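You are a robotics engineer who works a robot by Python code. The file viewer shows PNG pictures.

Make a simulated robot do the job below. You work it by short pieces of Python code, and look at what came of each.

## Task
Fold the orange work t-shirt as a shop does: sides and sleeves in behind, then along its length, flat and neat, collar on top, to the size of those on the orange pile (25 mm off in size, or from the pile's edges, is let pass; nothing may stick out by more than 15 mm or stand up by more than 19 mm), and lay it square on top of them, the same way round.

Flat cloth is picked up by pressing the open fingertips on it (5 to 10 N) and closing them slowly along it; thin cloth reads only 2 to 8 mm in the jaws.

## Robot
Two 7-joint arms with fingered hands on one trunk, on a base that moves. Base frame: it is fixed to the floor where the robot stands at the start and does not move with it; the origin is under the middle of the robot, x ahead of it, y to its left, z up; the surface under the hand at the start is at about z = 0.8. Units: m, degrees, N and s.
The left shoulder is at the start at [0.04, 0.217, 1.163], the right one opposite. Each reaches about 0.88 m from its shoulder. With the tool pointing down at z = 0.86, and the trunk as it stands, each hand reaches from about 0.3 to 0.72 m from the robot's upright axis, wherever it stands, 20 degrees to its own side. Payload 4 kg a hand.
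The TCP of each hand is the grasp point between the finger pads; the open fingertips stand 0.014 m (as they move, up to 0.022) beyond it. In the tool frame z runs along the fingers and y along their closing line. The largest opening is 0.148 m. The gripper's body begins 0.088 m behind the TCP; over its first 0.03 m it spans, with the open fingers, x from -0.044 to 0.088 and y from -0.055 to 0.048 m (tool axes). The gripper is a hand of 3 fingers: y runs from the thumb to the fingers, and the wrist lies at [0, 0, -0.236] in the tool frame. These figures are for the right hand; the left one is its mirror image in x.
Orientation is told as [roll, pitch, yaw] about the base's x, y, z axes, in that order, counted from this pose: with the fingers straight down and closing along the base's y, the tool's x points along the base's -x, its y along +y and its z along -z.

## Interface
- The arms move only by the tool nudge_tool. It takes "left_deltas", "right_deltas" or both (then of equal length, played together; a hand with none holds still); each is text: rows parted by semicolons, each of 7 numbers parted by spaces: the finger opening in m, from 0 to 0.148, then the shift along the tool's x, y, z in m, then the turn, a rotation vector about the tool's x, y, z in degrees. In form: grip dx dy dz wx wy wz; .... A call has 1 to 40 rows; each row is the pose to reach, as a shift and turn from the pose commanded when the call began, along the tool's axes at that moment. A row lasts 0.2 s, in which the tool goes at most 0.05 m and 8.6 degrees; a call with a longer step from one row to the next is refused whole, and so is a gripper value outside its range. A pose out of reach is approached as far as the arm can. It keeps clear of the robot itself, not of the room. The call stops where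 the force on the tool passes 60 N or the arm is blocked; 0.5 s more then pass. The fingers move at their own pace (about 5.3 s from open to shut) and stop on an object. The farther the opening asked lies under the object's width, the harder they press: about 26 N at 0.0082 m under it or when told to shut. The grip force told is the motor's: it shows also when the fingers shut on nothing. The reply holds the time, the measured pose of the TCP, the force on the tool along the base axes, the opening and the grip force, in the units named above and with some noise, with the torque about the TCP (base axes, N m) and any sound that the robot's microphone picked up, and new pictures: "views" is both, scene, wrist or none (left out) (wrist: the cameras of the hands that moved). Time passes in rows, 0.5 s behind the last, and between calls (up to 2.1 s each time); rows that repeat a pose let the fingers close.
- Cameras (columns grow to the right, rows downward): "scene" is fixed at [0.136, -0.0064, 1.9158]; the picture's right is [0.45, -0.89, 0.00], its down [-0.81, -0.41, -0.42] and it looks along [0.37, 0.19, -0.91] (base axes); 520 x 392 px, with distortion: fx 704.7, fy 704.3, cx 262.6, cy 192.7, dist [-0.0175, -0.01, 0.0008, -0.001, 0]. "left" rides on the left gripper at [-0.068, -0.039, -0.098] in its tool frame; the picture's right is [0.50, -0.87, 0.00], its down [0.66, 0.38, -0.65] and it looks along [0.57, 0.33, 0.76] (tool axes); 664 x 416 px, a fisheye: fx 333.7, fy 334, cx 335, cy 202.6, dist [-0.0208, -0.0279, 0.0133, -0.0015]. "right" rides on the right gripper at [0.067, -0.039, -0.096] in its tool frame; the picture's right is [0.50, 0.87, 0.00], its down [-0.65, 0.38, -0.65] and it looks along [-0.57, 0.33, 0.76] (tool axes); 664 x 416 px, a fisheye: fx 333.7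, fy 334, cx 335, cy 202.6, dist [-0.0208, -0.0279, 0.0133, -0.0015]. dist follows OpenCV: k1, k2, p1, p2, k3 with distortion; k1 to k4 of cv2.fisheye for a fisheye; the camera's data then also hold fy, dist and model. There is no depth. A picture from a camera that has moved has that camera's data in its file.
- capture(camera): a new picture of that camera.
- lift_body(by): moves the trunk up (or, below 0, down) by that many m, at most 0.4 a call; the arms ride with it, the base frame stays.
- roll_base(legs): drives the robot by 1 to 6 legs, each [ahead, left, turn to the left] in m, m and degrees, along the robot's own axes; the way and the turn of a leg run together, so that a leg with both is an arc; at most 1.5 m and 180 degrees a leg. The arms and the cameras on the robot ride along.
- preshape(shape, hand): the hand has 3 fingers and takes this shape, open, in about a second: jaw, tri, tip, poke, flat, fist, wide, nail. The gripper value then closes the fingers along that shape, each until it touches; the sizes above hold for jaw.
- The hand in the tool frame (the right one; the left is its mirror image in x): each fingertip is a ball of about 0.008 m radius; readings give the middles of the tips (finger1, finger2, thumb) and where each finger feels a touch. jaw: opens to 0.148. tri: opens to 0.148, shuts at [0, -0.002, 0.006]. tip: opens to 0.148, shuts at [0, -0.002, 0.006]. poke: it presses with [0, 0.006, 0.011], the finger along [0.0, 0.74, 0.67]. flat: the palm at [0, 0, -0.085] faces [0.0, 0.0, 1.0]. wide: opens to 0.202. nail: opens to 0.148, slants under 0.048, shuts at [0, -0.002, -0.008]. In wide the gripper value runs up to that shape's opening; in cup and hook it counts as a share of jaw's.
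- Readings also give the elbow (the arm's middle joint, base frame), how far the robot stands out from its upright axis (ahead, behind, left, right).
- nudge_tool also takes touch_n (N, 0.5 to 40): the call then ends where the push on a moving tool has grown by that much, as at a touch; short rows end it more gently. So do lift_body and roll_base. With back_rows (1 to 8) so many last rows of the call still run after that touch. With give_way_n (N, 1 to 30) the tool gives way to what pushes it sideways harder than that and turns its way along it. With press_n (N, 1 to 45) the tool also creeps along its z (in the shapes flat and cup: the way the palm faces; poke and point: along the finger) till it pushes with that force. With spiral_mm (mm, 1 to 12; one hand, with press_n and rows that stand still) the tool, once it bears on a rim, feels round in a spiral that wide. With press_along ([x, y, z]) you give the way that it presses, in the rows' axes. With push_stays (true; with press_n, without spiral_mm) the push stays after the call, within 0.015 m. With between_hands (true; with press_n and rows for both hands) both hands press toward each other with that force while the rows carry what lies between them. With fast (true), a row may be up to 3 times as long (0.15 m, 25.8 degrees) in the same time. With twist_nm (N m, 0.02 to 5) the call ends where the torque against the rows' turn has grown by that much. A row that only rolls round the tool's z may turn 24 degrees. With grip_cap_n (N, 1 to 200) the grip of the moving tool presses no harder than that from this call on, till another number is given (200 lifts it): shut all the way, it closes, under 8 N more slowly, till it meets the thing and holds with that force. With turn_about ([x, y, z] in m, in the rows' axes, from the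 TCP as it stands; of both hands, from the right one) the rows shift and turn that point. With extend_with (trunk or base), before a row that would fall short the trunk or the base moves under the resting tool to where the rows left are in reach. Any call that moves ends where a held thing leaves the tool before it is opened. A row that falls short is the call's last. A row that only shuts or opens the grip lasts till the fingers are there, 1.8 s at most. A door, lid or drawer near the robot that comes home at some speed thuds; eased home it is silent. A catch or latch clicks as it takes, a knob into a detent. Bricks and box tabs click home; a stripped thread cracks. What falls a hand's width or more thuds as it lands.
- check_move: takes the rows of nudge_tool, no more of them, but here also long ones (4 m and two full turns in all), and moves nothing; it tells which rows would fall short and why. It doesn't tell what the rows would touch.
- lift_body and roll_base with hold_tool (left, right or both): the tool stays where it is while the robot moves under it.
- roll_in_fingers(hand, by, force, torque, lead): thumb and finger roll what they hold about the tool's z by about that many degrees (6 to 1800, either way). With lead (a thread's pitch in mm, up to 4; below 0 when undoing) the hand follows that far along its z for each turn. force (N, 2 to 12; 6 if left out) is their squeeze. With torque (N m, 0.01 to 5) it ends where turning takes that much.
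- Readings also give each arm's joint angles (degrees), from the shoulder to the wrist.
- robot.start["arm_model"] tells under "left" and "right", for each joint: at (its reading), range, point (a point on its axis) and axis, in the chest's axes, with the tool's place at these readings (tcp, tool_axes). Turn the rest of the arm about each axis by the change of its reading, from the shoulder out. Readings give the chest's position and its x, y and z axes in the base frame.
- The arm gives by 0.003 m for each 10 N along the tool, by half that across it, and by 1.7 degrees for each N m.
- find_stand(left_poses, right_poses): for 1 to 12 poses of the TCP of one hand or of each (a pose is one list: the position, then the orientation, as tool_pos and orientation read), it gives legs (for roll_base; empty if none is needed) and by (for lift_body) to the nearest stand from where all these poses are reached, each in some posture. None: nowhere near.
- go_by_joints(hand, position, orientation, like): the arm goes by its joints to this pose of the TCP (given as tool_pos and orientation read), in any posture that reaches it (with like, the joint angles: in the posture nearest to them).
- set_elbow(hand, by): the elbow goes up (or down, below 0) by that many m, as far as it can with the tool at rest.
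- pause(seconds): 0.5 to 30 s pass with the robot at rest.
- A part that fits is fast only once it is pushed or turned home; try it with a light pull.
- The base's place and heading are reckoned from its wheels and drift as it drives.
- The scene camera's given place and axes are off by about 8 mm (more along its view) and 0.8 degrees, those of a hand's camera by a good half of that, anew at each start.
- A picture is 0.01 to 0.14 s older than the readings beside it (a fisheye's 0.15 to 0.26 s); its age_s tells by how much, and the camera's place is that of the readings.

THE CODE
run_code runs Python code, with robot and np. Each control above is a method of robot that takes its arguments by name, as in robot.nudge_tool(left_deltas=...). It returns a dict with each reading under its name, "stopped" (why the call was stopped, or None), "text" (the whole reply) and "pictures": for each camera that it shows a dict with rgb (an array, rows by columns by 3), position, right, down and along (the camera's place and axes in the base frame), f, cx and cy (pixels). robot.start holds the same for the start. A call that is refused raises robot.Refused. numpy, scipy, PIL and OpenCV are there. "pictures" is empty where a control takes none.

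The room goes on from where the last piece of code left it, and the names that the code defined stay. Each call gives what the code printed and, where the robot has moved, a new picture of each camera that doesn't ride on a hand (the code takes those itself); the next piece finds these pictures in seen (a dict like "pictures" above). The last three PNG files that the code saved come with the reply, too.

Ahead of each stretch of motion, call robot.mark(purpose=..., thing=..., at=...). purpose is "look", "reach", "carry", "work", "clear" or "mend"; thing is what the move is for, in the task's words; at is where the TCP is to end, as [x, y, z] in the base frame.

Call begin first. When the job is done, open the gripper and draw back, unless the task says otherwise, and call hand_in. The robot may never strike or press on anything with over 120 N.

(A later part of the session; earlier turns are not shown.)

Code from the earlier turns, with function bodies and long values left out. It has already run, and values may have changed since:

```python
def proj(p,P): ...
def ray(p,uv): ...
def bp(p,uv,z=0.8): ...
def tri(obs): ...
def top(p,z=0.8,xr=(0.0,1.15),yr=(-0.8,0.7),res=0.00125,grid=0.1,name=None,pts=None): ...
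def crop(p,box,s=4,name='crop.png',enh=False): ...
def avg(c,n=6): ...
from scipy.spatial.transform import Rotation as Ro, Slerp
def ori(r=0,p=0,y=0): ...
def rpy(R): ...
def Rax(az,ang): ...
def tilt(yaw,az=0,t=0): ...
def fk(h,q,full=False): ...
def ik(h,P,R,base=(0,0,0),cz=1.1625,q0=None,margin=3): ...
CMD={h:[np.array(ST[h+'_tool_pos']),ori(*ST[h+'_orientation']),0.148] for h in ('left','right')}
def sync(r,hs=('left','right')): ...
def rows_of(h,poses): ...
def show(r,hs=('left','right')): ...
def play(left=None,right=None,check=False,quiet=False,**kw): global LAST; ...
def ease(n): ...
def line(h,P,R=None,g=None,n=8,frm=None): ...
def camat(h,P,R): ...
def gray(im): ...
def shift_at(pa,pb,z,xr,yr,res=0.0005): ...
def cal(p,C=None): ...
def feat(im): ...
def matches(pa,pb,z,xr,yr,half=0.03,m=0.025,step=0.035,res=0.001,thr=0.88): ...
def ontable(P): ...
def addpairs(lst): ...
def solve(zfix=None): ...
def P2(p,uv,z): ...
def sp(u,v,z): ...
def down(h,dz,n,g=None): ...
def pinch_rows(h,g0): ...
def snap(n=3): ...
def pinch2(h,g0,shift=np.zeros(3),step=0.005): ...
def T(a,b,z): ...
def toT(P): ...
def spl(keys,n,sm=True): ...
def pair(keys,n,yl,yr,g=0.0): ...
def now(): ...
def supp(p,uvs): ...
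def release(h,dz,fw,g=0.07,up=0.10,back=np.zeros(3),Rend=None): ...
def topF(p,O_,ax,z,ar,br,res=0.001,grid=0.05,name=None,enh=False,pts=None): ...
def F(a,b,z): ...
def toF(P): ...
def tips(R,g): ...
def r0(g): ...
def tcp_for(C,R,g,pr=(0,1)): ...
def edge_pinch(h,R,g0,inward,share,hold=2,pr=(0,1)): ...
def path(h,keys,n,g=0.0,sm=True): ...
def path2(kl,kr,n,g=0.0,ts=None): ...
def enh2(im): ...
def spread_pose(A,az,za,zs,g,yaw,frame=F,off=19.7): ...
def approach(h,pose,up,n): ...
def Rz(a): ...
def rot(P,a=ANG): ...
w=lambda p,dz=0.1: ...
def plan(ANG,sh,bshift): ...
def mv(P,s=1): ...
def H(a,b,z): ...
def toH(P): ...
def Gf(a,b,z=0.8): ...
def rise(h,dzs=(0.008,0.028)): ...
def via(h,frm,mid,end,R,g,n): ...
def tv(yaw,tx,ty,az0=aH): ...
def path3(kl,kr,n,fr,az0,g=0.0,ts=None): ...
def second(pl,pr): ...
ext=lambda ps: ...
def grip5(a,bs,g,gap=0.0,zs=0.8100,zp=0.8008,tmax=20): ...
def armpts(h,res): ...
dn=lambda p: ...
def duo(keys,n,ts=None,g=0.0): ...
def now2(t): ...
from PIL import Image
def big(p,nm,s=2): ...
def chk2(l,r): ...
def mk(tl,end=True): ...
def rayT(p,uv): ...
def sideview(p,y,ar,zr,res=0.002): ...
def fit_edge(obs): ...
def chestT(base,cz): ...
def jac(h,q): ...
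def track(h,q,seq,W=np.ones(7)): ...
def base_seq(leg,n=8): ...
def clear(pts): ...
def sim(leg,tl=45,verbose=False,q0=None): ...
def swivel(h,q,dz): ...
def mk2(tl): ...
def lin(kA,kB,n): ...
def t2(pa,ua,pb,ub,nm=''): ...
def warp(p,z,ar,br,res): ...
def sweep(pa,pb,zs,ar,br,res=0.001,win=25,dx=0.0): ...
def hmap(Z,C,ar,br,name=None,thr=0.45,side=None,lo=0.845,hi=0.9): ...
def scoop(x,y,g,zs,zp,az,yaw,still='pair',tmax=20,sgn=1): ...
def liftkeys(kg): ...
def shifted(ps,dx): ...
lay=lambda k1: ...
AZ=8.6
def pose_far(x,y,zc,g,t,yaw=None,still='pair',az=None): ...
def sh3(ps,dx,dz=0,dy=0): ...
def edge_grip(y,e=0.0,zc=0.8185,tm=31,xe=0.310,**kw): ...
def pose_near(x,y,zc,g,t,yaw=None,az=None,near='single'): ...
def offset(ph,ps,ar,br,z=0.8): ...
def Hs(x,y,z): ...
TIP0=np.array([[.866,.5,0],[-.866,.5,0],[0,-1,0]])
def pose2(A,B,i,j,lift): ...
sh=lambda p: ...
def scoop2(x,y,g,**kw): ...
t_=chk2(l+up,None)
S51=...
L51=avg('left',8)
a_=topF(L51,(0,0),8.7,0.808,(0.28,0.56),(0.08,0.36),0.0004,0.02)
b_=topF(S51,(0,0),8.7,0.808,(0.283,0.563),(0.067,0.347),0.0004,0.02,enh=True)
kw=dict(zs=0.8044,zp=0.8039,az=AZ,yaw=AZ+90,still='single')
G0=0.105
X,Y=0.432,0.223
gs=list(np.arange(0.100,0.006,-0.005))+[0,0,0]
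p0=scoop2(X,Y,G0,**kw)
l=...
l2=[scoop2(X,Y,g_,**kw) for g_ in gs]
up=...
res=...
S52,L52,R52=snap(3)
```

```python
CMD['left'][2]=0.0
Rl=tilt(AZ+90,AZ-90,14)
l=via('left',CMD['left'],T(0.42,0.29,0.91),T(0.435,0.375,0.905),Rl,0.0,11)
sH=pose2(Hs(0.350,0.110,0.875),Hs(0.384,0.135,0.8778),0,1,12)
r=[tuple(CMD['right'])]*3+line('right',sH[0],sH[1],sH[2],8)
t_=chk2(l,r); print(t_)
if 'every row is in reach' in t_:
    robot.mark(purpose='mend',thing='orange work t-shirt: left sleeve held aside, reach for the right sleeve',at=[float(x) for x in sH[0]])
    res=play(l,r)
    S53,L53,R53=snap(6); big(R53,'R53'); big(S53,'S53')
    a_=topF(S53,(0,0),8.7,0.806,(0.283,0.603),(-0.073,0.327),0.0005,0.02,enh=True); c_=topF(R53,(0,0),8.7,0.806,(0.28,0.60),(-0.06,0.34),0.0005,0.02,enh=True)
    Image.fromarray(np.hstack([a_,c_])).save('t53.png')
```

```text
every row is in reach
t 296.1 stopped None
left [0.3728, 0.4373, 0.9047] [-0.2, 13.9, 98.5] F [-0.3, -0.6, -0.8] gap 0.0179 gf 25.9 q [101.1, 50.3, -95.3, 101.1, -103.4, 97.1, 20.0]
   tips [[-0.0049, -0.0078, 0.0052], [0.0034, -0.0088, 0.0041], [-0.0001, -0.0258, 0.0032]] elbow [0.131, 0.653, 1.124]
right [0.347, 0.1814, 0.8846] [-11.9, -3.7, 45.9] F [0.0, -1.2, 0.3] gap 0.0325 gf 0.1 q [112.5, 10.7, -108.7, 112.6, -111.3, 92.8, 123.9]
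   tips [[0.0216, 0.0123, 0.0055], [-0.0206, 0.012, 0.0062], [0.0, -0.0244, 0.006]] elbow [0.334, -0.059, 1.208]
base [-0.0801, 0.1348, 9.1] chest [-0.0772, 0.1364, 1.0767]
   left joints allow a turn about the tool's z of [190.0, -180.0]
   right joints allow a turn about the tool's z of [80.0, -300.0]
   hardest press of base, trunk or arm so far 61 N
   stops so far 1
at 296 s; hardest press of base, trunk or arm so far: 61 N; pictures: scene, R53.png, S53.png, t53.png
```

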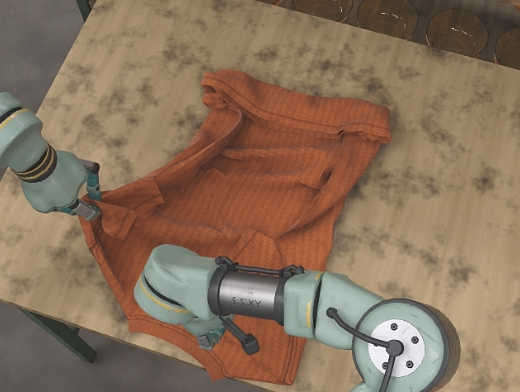

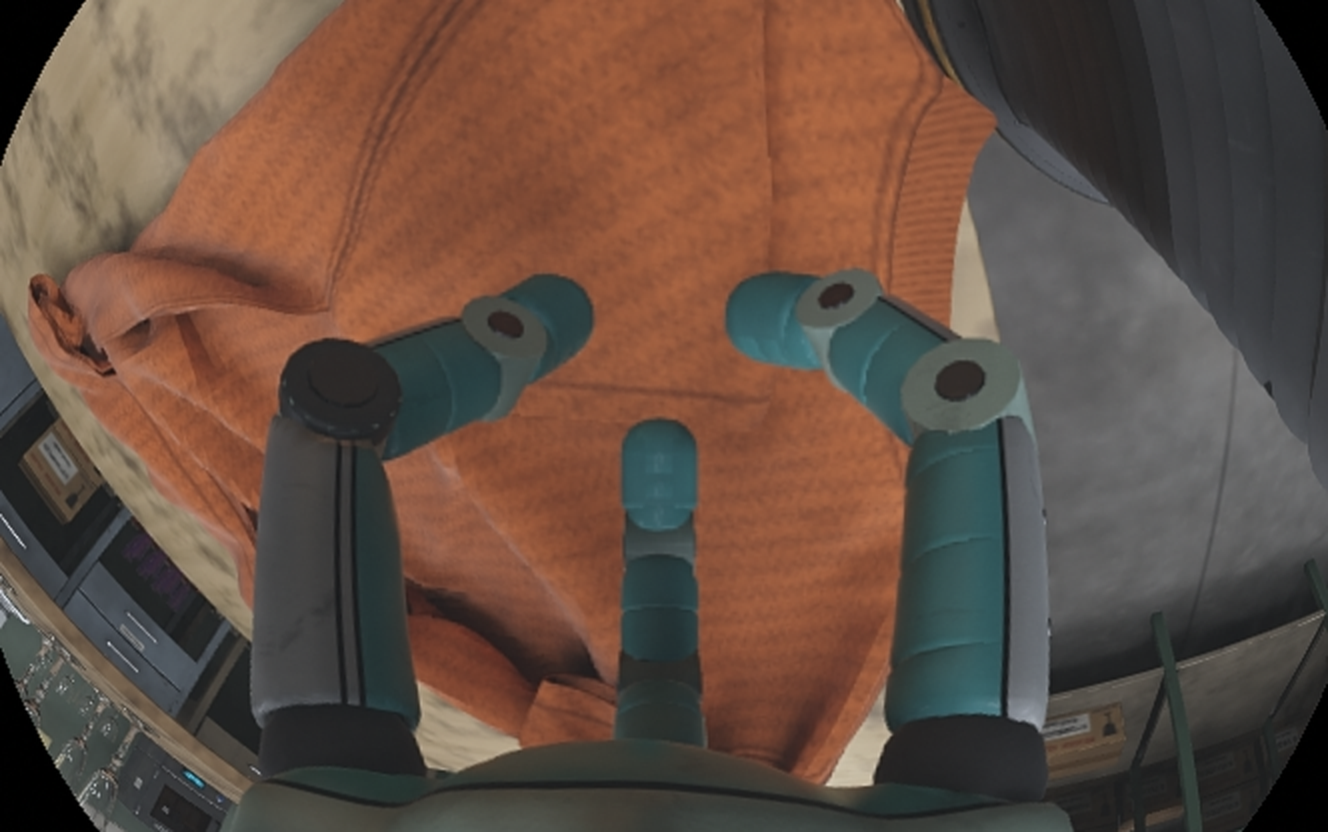

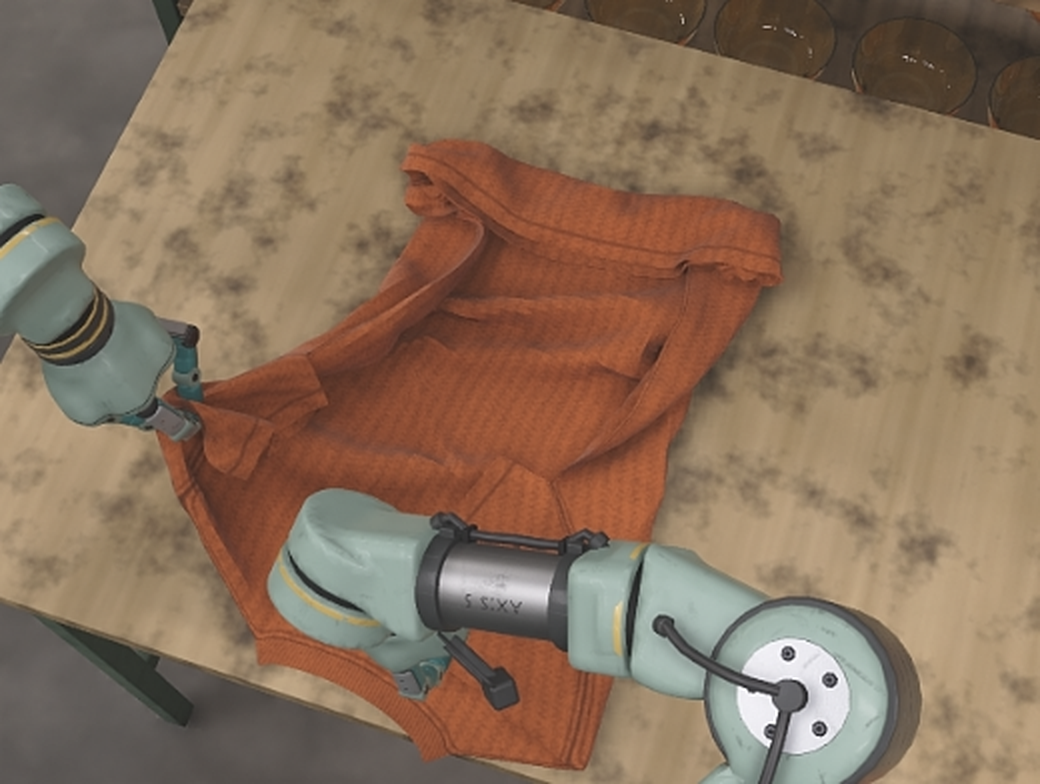

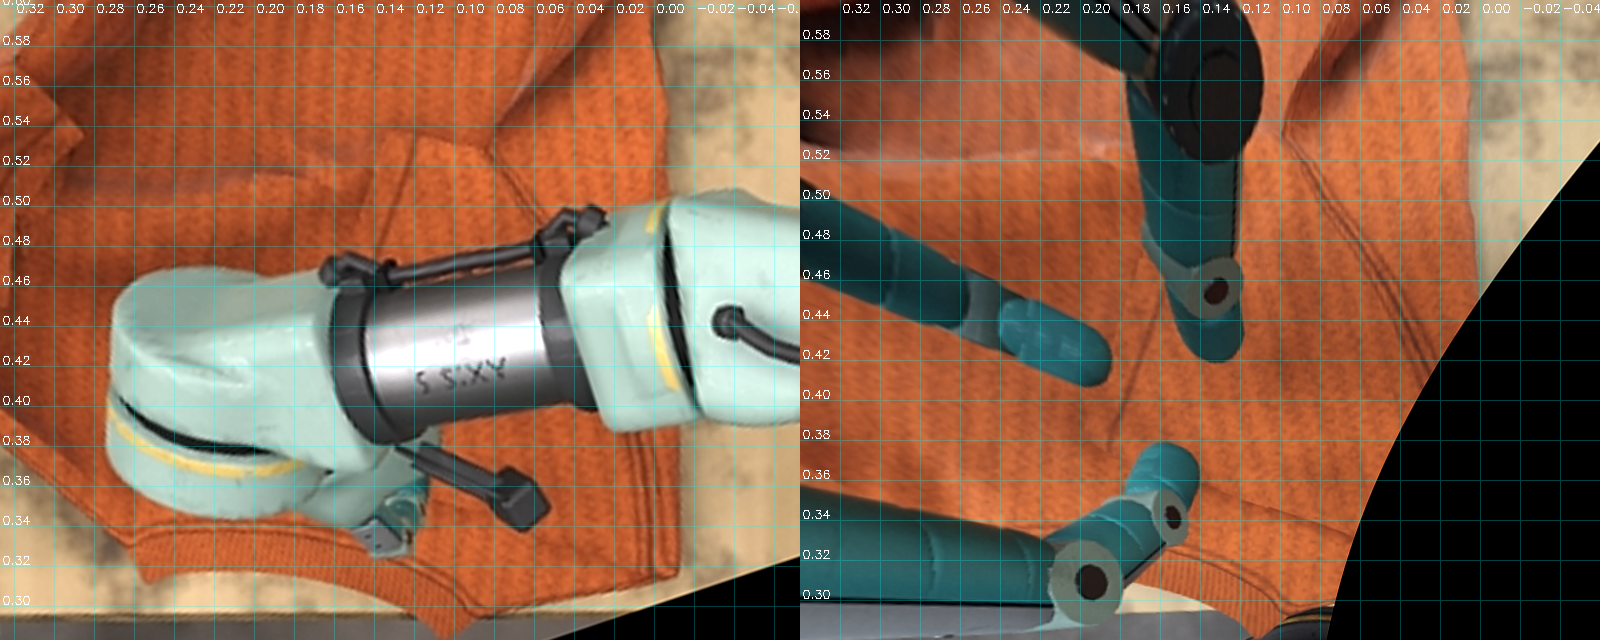

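```python
print(TIP0)
S54,L54,R54=snap(4)
big(S54,'s',2); big(L54,'l',2); big(R54,'r',2)
```

```text
[[ 0.866  0.5    0.   ]
 [-0.866  0.5    0.   ]
 [ 0.    -1.     0.   ]]
at 296 s; hardest press of base, trunk or arm so far: 61 N; pictures: s.png, l.png, r.png
```

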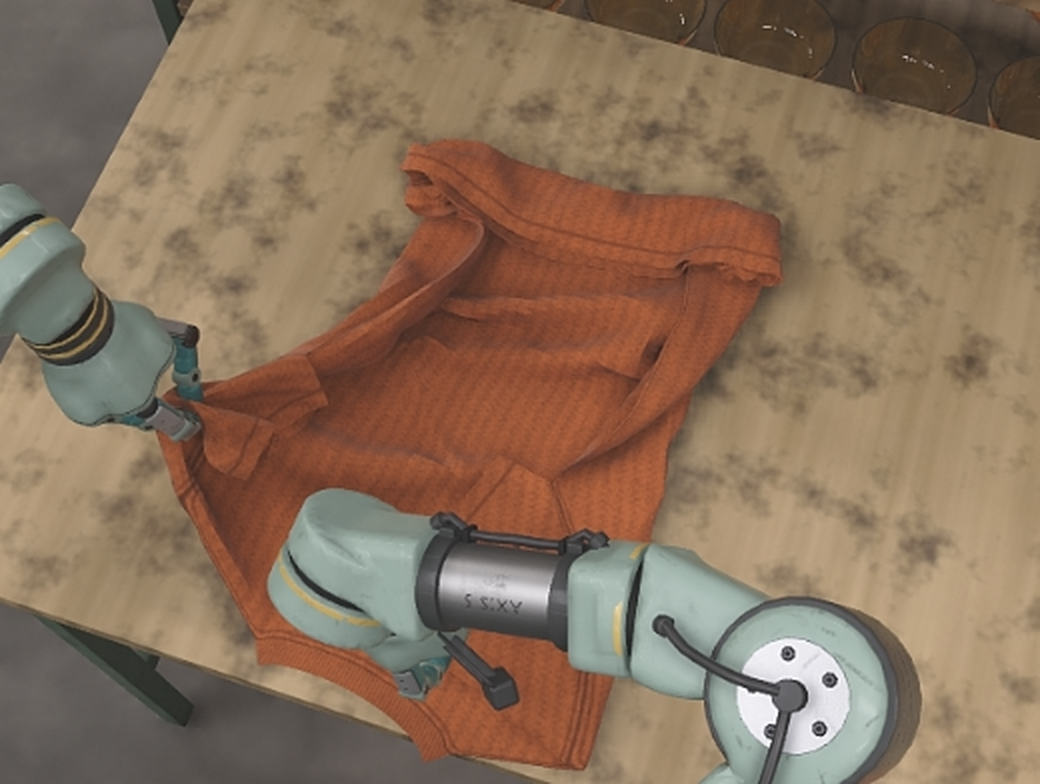

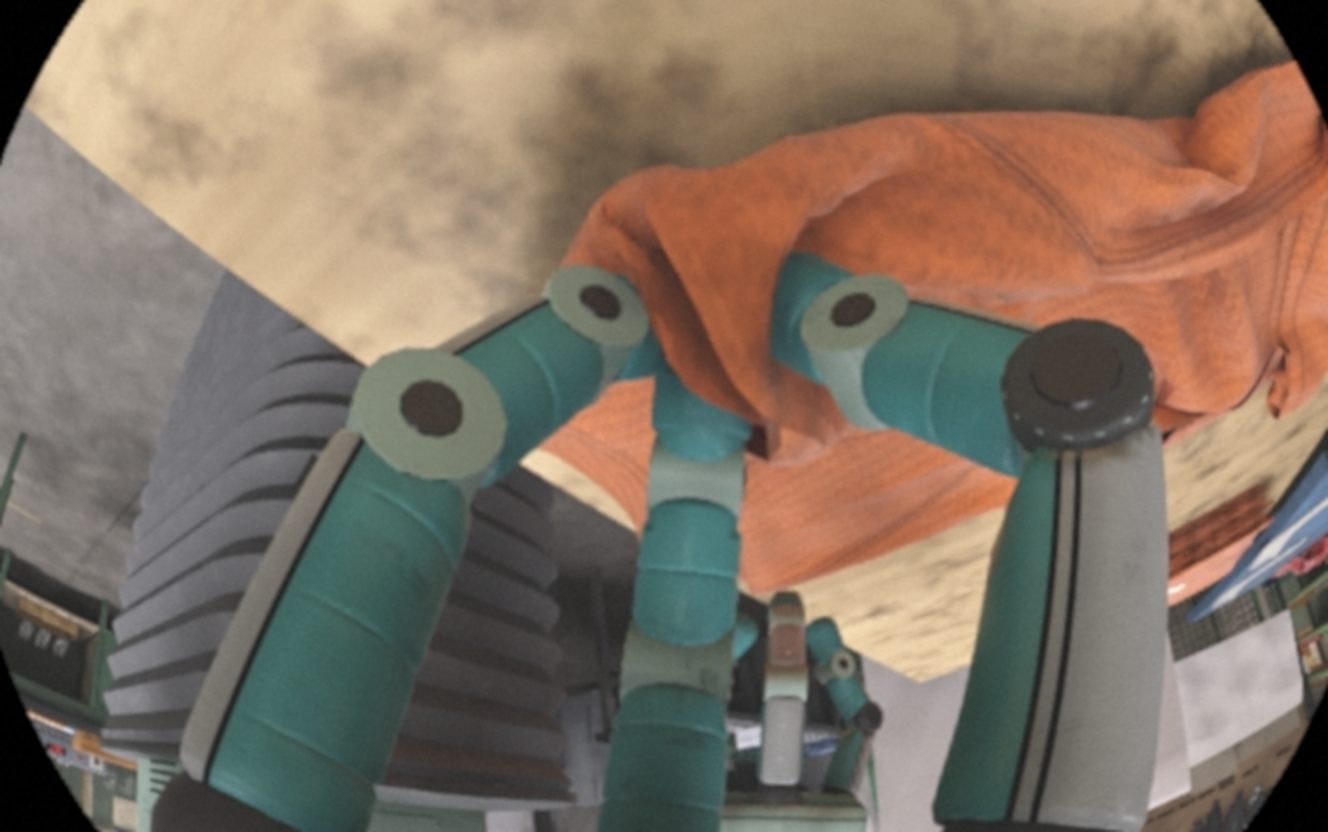

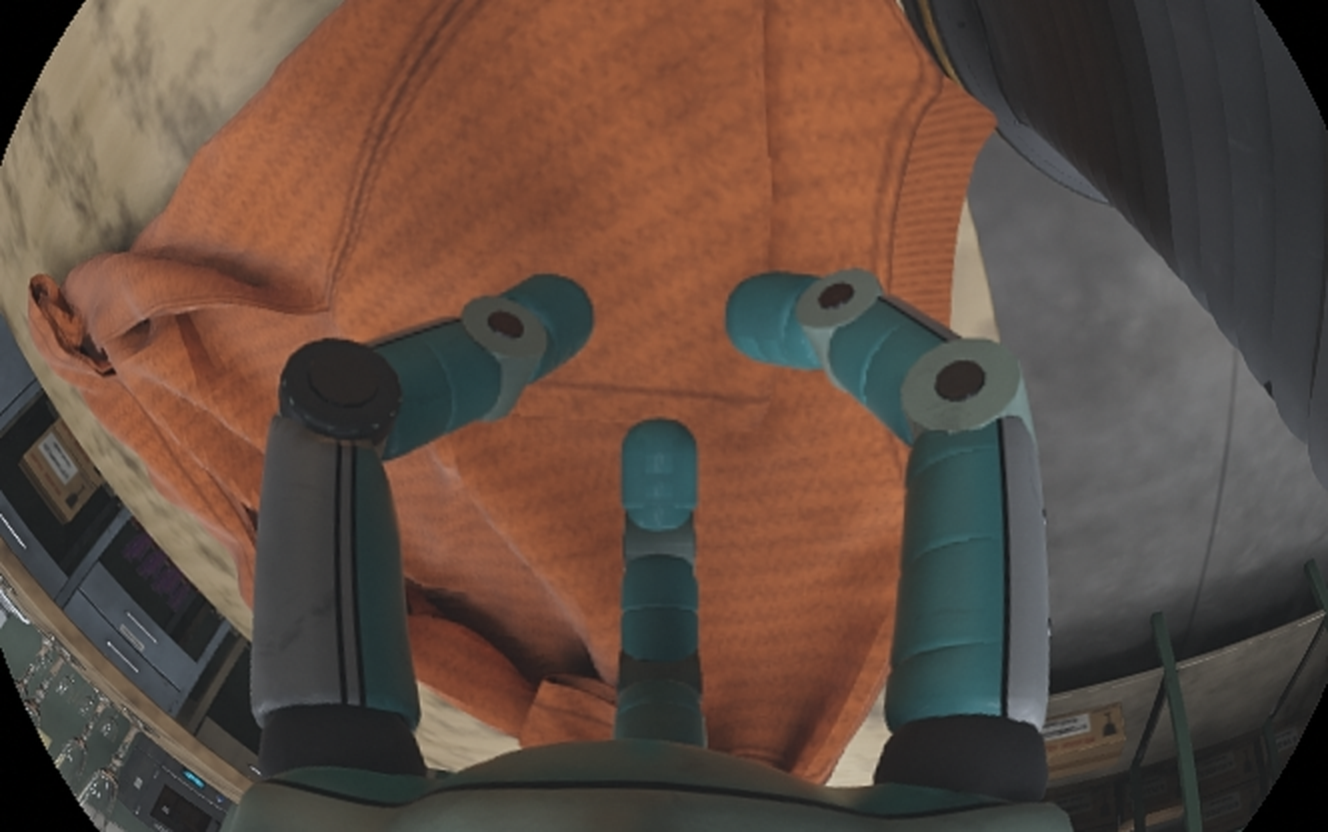

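```python
a=topF(S54,(0,0),8.7,0.803,(0.24,0.92),(-0.12,0.48),0.0008,0.05,name='ts.png',enh=True)
b=topF(R54,(0,0),8.7,0.804,(0.27,0.62),(-0.05,0.35),0.0005,0.05,name='tr.png',enh=True)
r=robot.capture(camera='scene'); print({k:r[k] for k in r if k not in('pictures','text')})
print(CMD)
```

```text
{'stopped': None, 'taken': ''}
{'left': [array([0.37327203, 0.43648366, 0.905     ]), array([[ 1.45093505e-01, -9.88756381e-01,  3.61758737e-02],
       [-9.59386091e-01, -1.49535343e-01, -2.39201818e-01],
       [ 2.41921896e-01, -5.55111512e-17, -9.70295726e-01]]), 0.0], 'right': [array([0.34662107, 0.18153191, 0.88481579]), array([[-0.69521247, -0.69218838,  0.19379079],
       [-0.7158128 ,  0.69125502, -0.09888652],
       [-0.06551075, -0.20746507, -0.97604641]]), 0.03254843307183387]}
at 296 s; hardest press of base, trunk or arm so far: 61 N; pictures: ts.png, tr.png
```

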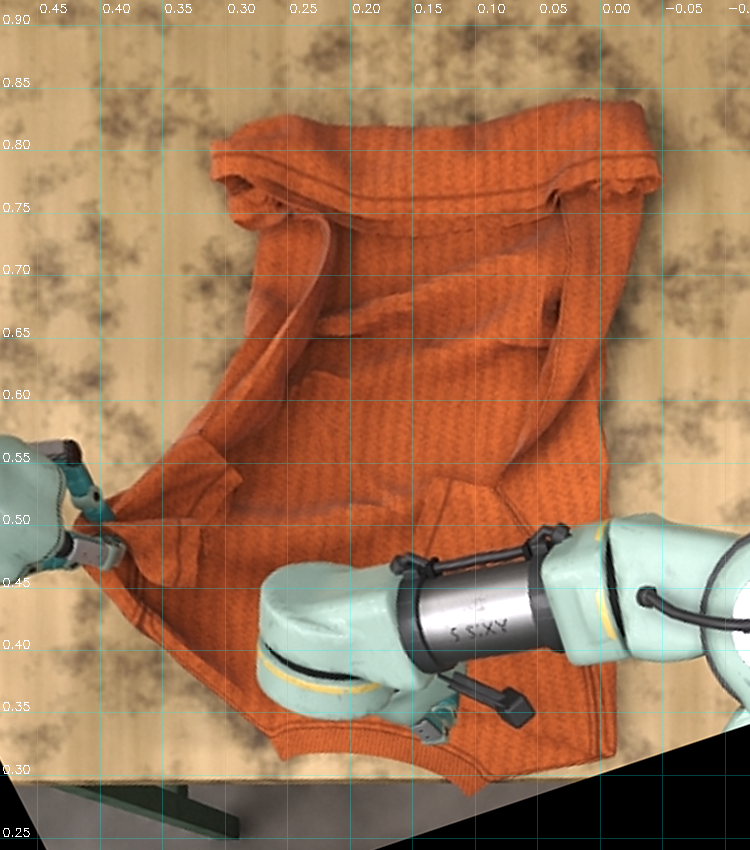

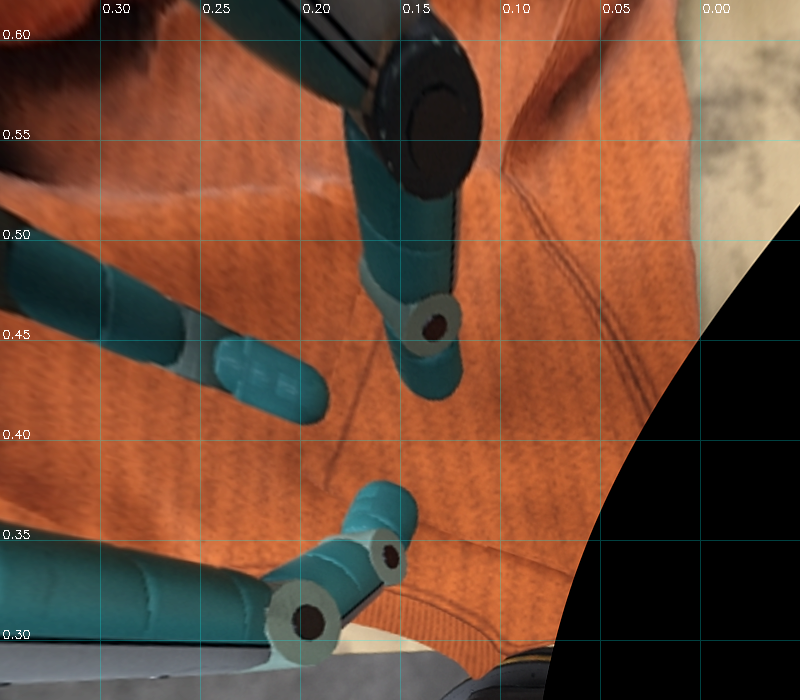

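```python
A=T(0.350,0.147,0.811); B0=T(0.383,0.177,0.8135); u=(B0-A); u[2]=0; u/=np.linalg.norm(u)
for i,j in [(0,1),(1,0),(0,2),(2,0),(1,2),(2,1)]:
    P,R,g=pose2(A,B0,i,j,12); print(i,j,np.degrees(Ro.from_matrix(R@CMD['right'][1].T).magnitude()).round(1),toT(P).round(3),round(g,4),[toT(P+t).round(3) for t in tips(R,g)])
show(LAST)
```

```text
0 1 5.2 [0.374 0.153 0.821] 0.0348 [array([0.35 , 0.147, 0.811]), array([0.383, 0.177, 0.813]), array([0.392, 0.134, 0.82 ])]
1 0 174.9 [0.358 0.17  0.821] 0.0348 [array([0.383, 0.177, 0.813]), array([0.35 , 0.147, 0.811]), array([0.341, 0.19 , 0.82 ])]
0 2 69.2 [0.359 0.17  0.821] 0.0348 [array([0.35 , 0.147, 0.811]), array([0.341, 0.19 , 0.82 ]), array([0.383, 0.177, 0.813])]
2 0 114.9 [0.374 0.153 0.821] 0.0348 [array([0.383, 0.177, 0.814]), array([0.392, 0.134, 0.82 ]), array([0.35 , 0.147, 0.811])]
1 2 125.1 [0.374 0.153 0.821] 0.0348 [array([0.392, 0.134, 0.82 ]), array([0.35 , 0.147, 0.811]), array([0.383, 0.177, 0.813])]
2 1 59.5 [0.359 0.17  0.821] 0.0348 [array([0.341, 0.19 , 0.82 ]), array([0.383, 0.177, 0.814]), array([0.35 , 0.147, 0.811])]
t 296.1 stopped None
left [0.3728, 0.4373, 0.9047] [-0.2, 13.9, 98.5] F [-0.3, -0.6, -0.8] gap 0.0179 gf 25.9 q [101.1, 50.3, -95.3, 101.1, -103.4, 97.1, 20.0]
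   tips [[-0.0049, -0.0078, 0.0052], [0.0034, -0.0088, 0.0041], [-0.0001, -0.0258, 0.0032]] elbow [0.131, 0.653, 1.124]
right [0.347, 0.1814, 0.8846] [-11.9, -3.7, 45.9] F [0.0, -1.2, 0.3] gap 0.0325 gf 0.1 q [112.5, 10.7, -108.7, 112.6, -111.3, 92.8, 123.9]
   tips [[0.0216, 0.0123, 0.0055], [-0.0206, 0.012, 0.0062], [0.0, -0.0244, 0.006]] elbow [0.334, -0.059, 1.208]
base [-0.0801, 0.1348, 9.1] chest [-0.0772, 0.1364, 1.0767]
   left joints allow a turn about the tool's z of [190.0, -180.0]
   right joints allow a turn about the tool's z of [80.0, -300.0]
   hardest press of base, trunk or arm so far 61 N
   stops so far 1
at 296 s; hardest press of base, trunk or arm so far: 61 N; pictures: none, as the robot has not moved
```

```python
P,R,g=pose2(A,B0,0,1,12)
dn=line('right',P+[0,0,0.001],R,g,6)
d0=np.linalg.norm((B0-A)[:2]); ds=np.linspace(d0,0.141,24)[1:]
st=[pose2(A+[0,0,0.001],A+u*d+[0,0,0.0035],0,1,12-3*(d-d0)/0.1) for d in ds]
pre=[(P+[0,0,0.001],R,g)]*4
print(chk2(None,dn+st)); print([round(s[2],4) for s in st])
robot.mark(purpose='reach',thing="orange t-shirt's right sleeve",at=[float(x) for x in P])
r=play(None,dn,views='none')
robot.mark(purpose='work',thing="orange t-shirt's right sleeve",at=[float(x) for x in st[-1][0]])
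r=play(None,pre+st,press_n=5)
print([toT(np.array(r['right_tool_pos'])+ori(*r['right_orientation'])@np.array(t)).round(4) for t in r['right_fingertips']])
S55,L55,R55=snap(3); big(R55,'r',2); topF(S55,(0,0),8.7,0.803,(0.24,0.92),(-0.12,0.48),0.0008,0.05,name='ts.png',enh=True); topF(R55,(0,0),8.7,0.804,(0.27,0.62),(-0.05,0.35),0.0005,0.05,name='tr.png',enh=True)
```

```text
every row is in reach
[0.0396, 0.0445, 0.0494, 0.0542, 0.0591, 0.064, 0.0688, 0.0737, 0.0786, 0.0834, 0.0883, 0.0932, 0.098, 0.1029, 0.1078, 0.1126, 0.1175, 0.1224, 0.1272, 0.1321, 0.137, 0.1419, 0.1467]
t 298.0 stopped None
left [0.3726, 0.4371, 0.9048] [-0.1, 14.0, 98.6] F [-0.3, -0.6, -0.7] gap 0.0179 gf 26.0 q [101.1, 50.3, -95.3, 101.1, -103.3, 97.2, 20.0]
   tips [[-0.0049, -0.0078, 0.0052], [0.0034, -0.0088, 0.0041], [-0.0001, -0.0258, 0.0032]] elbow [0.131, 0.653, 1.124]
right [0.346, 0.2077, 0.8221] [-12.0, -3.1, 51.0] F [0.1, -1.4, 0.8] gap 0.0344 gf 0.1 q [106.2, 5.5, -113.0, 109.2, -116.0, 87.4, 124.7]
   tips [[0.0219, 0.0127, 0.0058], [-0.0225, 0.0119, 0.0057], [-0.0004, -0.025, 0.0063]] elbow [0.343, -0.024, 1.168]
base [-0.0801, 0.1348, 9.1] chest [-0.0771, 0.1368, 1.0763]
   right joints allow a turn about the tool's z of [80.0, -300.0]
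   hardest press of base, trunk or arm so far 61 N
   stops so far 1
t 304.1 stopped None
left [0.3724, 0.4371, 0.9049] [-0.1, 14.0, 98.6] F [-0.3, -0.6, -1.1] gap 0.0179 gf 26.2 q [101.1, 50.3, -95.3, 101.1, -103.3, 97.2, 20.0]
   tips [[-0.0049, -0.0078, 0.0052], [0.0039, -0.0097, 0.0045], [-0.0001, -0.0258, 0.0032]] elbow [0.131, 0.653, 1.124]
right [0.399, 0.228, 0.8217] [-9.0, -1.0, 51.1] F [-0.4, -0.6, 4.0] gap 0.1478 gf 0.1 q [104.0, 4.2, -112.9, 93.1, -109.6, 87.1, 108.7]
   tips [[0.0737, 0.0434, 0.0049], [-0.0723, 0.0415, 0.0044], [0.0003, -0.0807, 0.0065]] elbow [0.345, -0.016, 1.155]
base [-0.0801, 0.1348, 9.1] chest [-0.0774, 0.1367, 1.0763]
   right joints allow a turn about the tool's z of [90.0, -280.0]
   hardest press of base, trunk or arm so far 61 N
   stops so far 1
[array([0.3462, 0.1466, 0.8088]), array([0.4552, 0.2437, 0.8121]), array([0.483 , 0.1051, 0.8279])]
at 305 s; hardest press of base, trunk or arm so far: 61 N; pictures: scene, r.png, ts.png, tr.png
```

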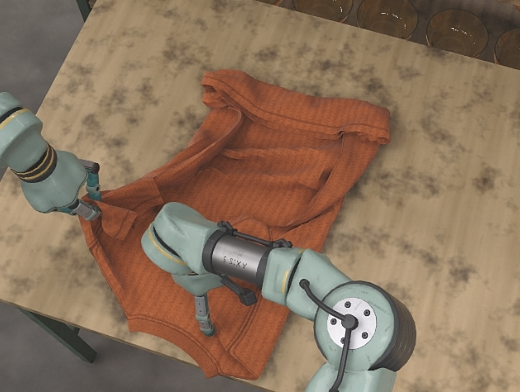

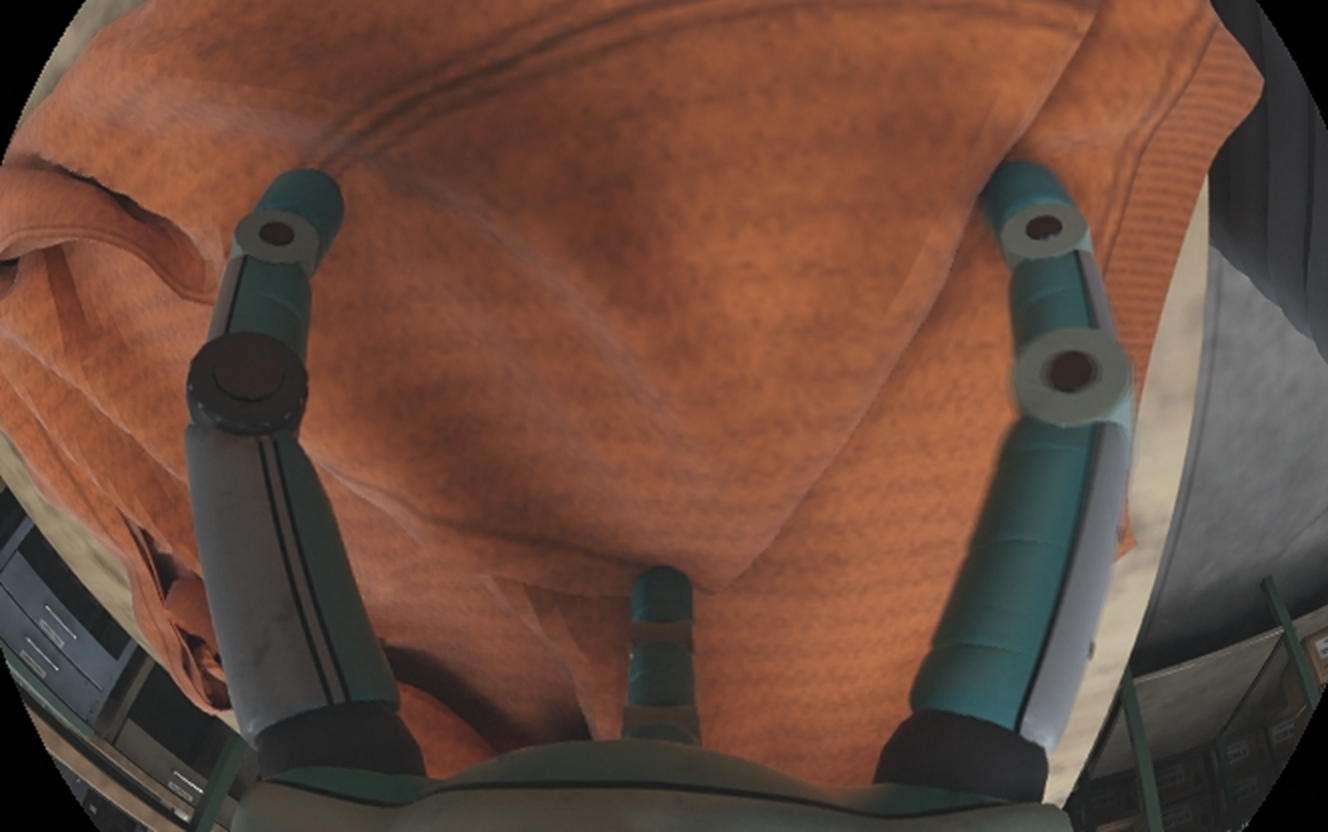

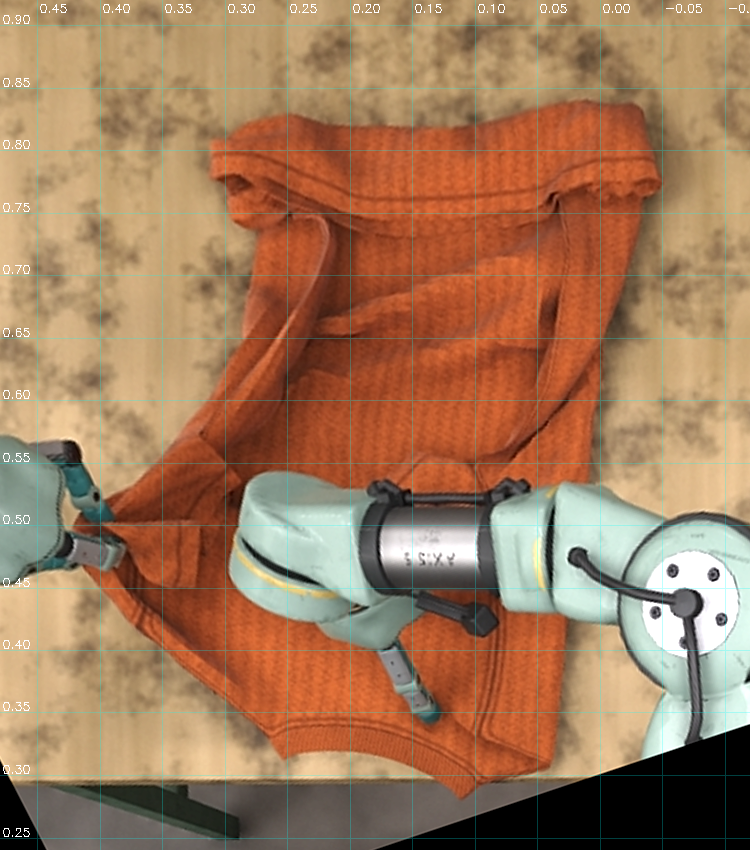

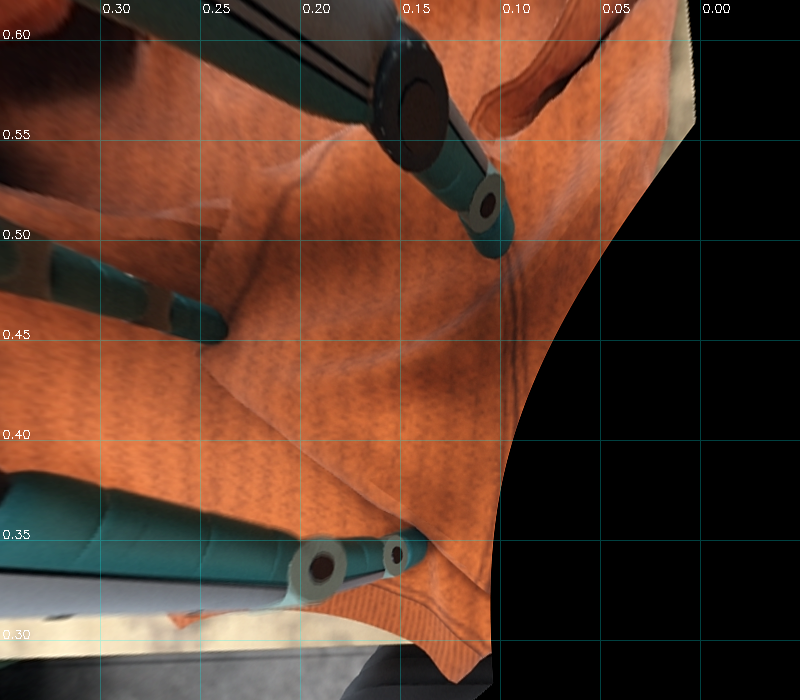

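```python
up=rise('right',(0.008,0.03))
rr=up+via('right',up[-1],T(0.46,0.07,0.92),T(0.52,-0.07,0.95),tilt(AZ+60,AZ+90,12),0.03,14)
ll=[tuple(CMD['left'])]*5+via('left',CMD['left'],T(0.416,0.30,0.905),T(0.39,0.235,0.88),tilt(AZ+85,AZ-95,20),0.0,11)
print(chk2(ll,rr))
robot.mark(purpose='work',thing="orange t-shirt's left sleeve",at=[float(x) for x in ll[-1][0]])
r=play(ll,rr)
S56,L56,R56=snap(3); big(R56,'r',2); big(L56,'l',2); topF(S56,(0,0),8.7,0.803,(0.24,0.92),(-0.12,0.48),0.0008,0.05,name='ts.png',enh=True)
```

```text
every row is in reach
t 309.1 stopped None
left [0.3496, 0.2906, 0.8805] [0.0, 20.1, 93.6] F [-0.1, 0.6, -0.2] gap 0.0179 gf 25.6 q [93.6, 39.0, -89.8, 111.7, -103.9, 86.4, 41.0]
   tips [[-0.0049, -0.0078, 0.0052], [0.0039, -0.0097, 0.0045], [-0.0001, -0.0258, 0.0032]] elbow [0.1891, 0.606, 1.097]
right [0.5248, 0.0073, 0.9488] [6.1, -10.2, 67.9] F [-0.6, 2.1, -0.3] gap 0.0305 gf 0.0 q [112.1, 36.4, -110.7, 76.2, -90.8, 96.3, 36.5]
   tips [[0.0205, 0.0121, 0.0065], [-0.0204, 0.0109, 0.0054], [0.0002, -0.0233, 0.0059]] elbow [0.311, -0.219, 1.185]
base [-0.0801, 0.1348, 9.1] chest [-0.0766, 0.135, 1.0773]
   left joints allow a turn about the tool's z of [210.0, -170.0]
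   right joints allow a turn about the tool's z of [130.0, -200.0]
   hardest press of base, trunk or arm so far 61 N
   stops so far 1
at 309 s; hardest press of base, trunk or arm so far: 61 N; pictures: scene, r.png, l.png, ts.png
```

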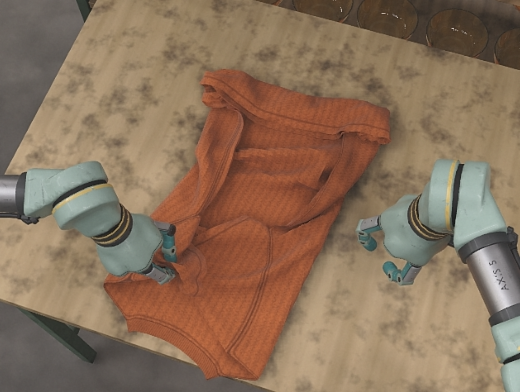

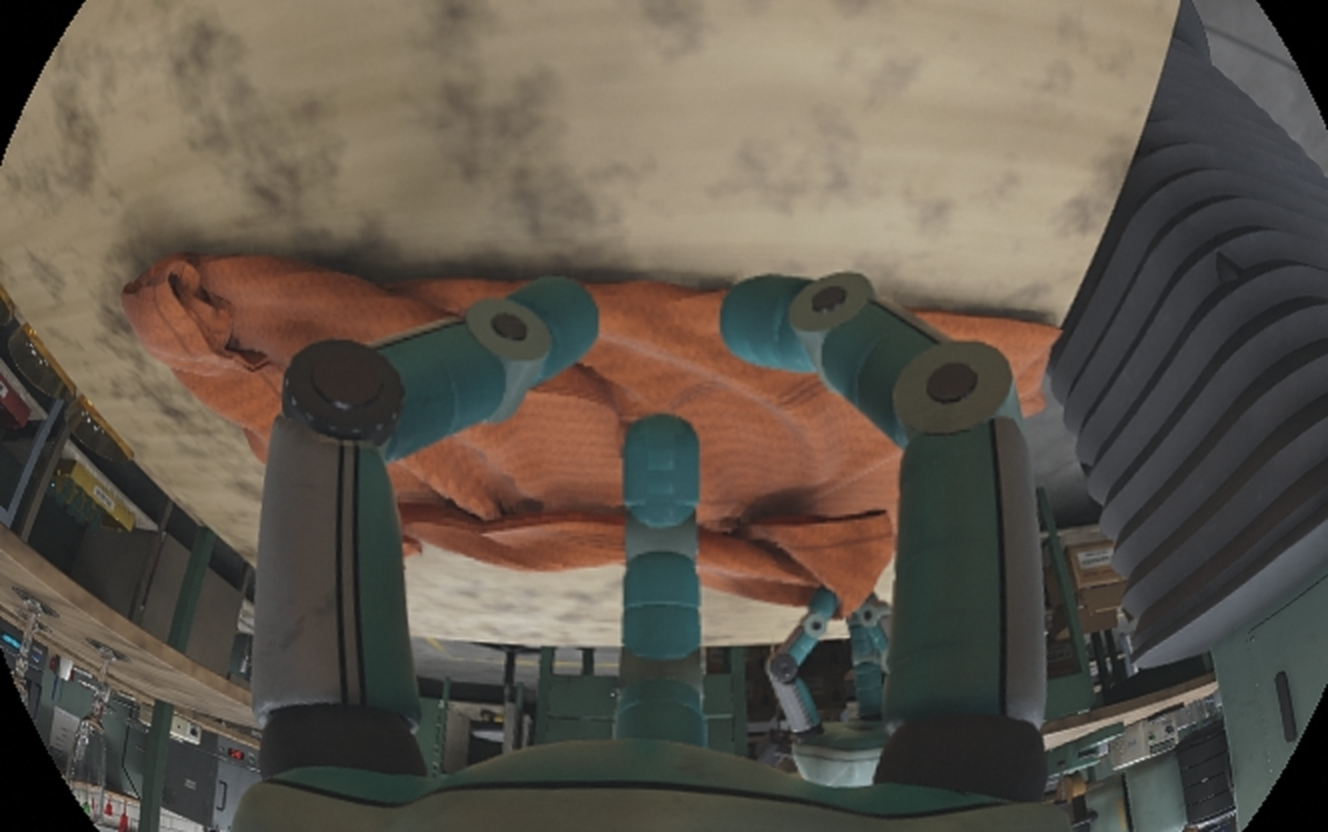

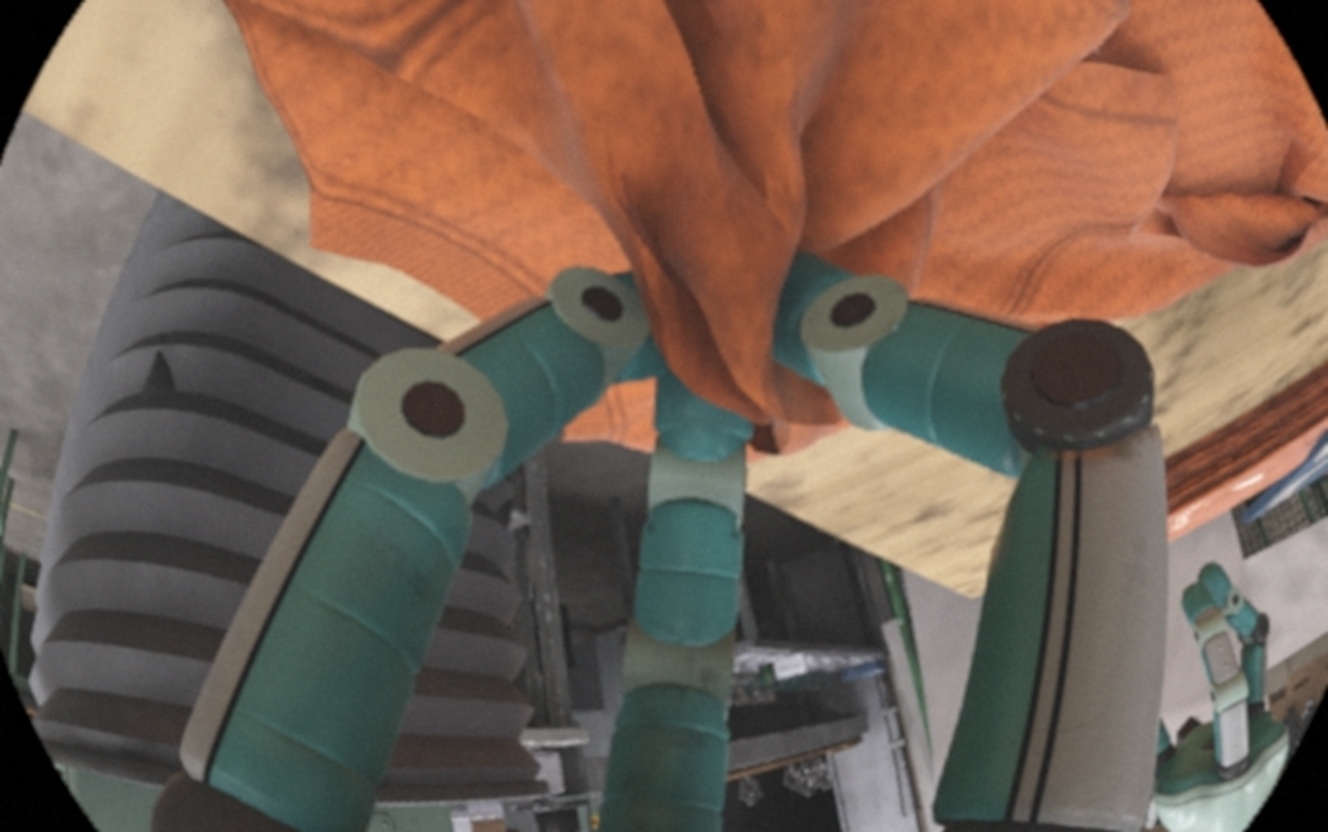

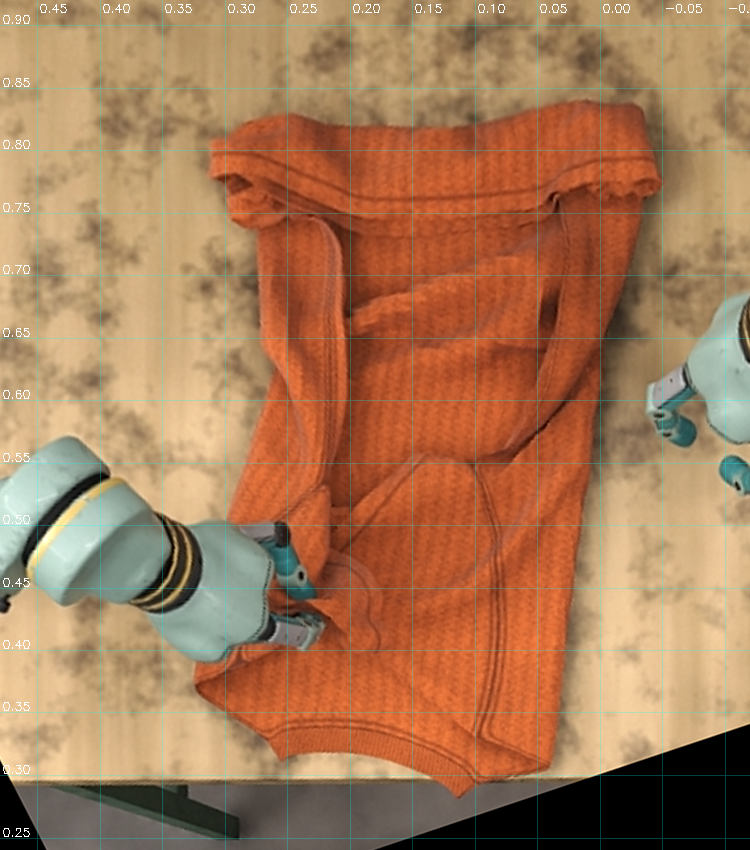

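```python
S56,L56,R56=snap(8)
crop(S56,(90,190,260,345),6,'c1.png',True); crop(R56,(335,220,475,330),7,'c2.png',True)
```

```text
at 309 s; hardest press of base, trunk or arm so far: 61 N; pictures: c1.png, c2.png
```

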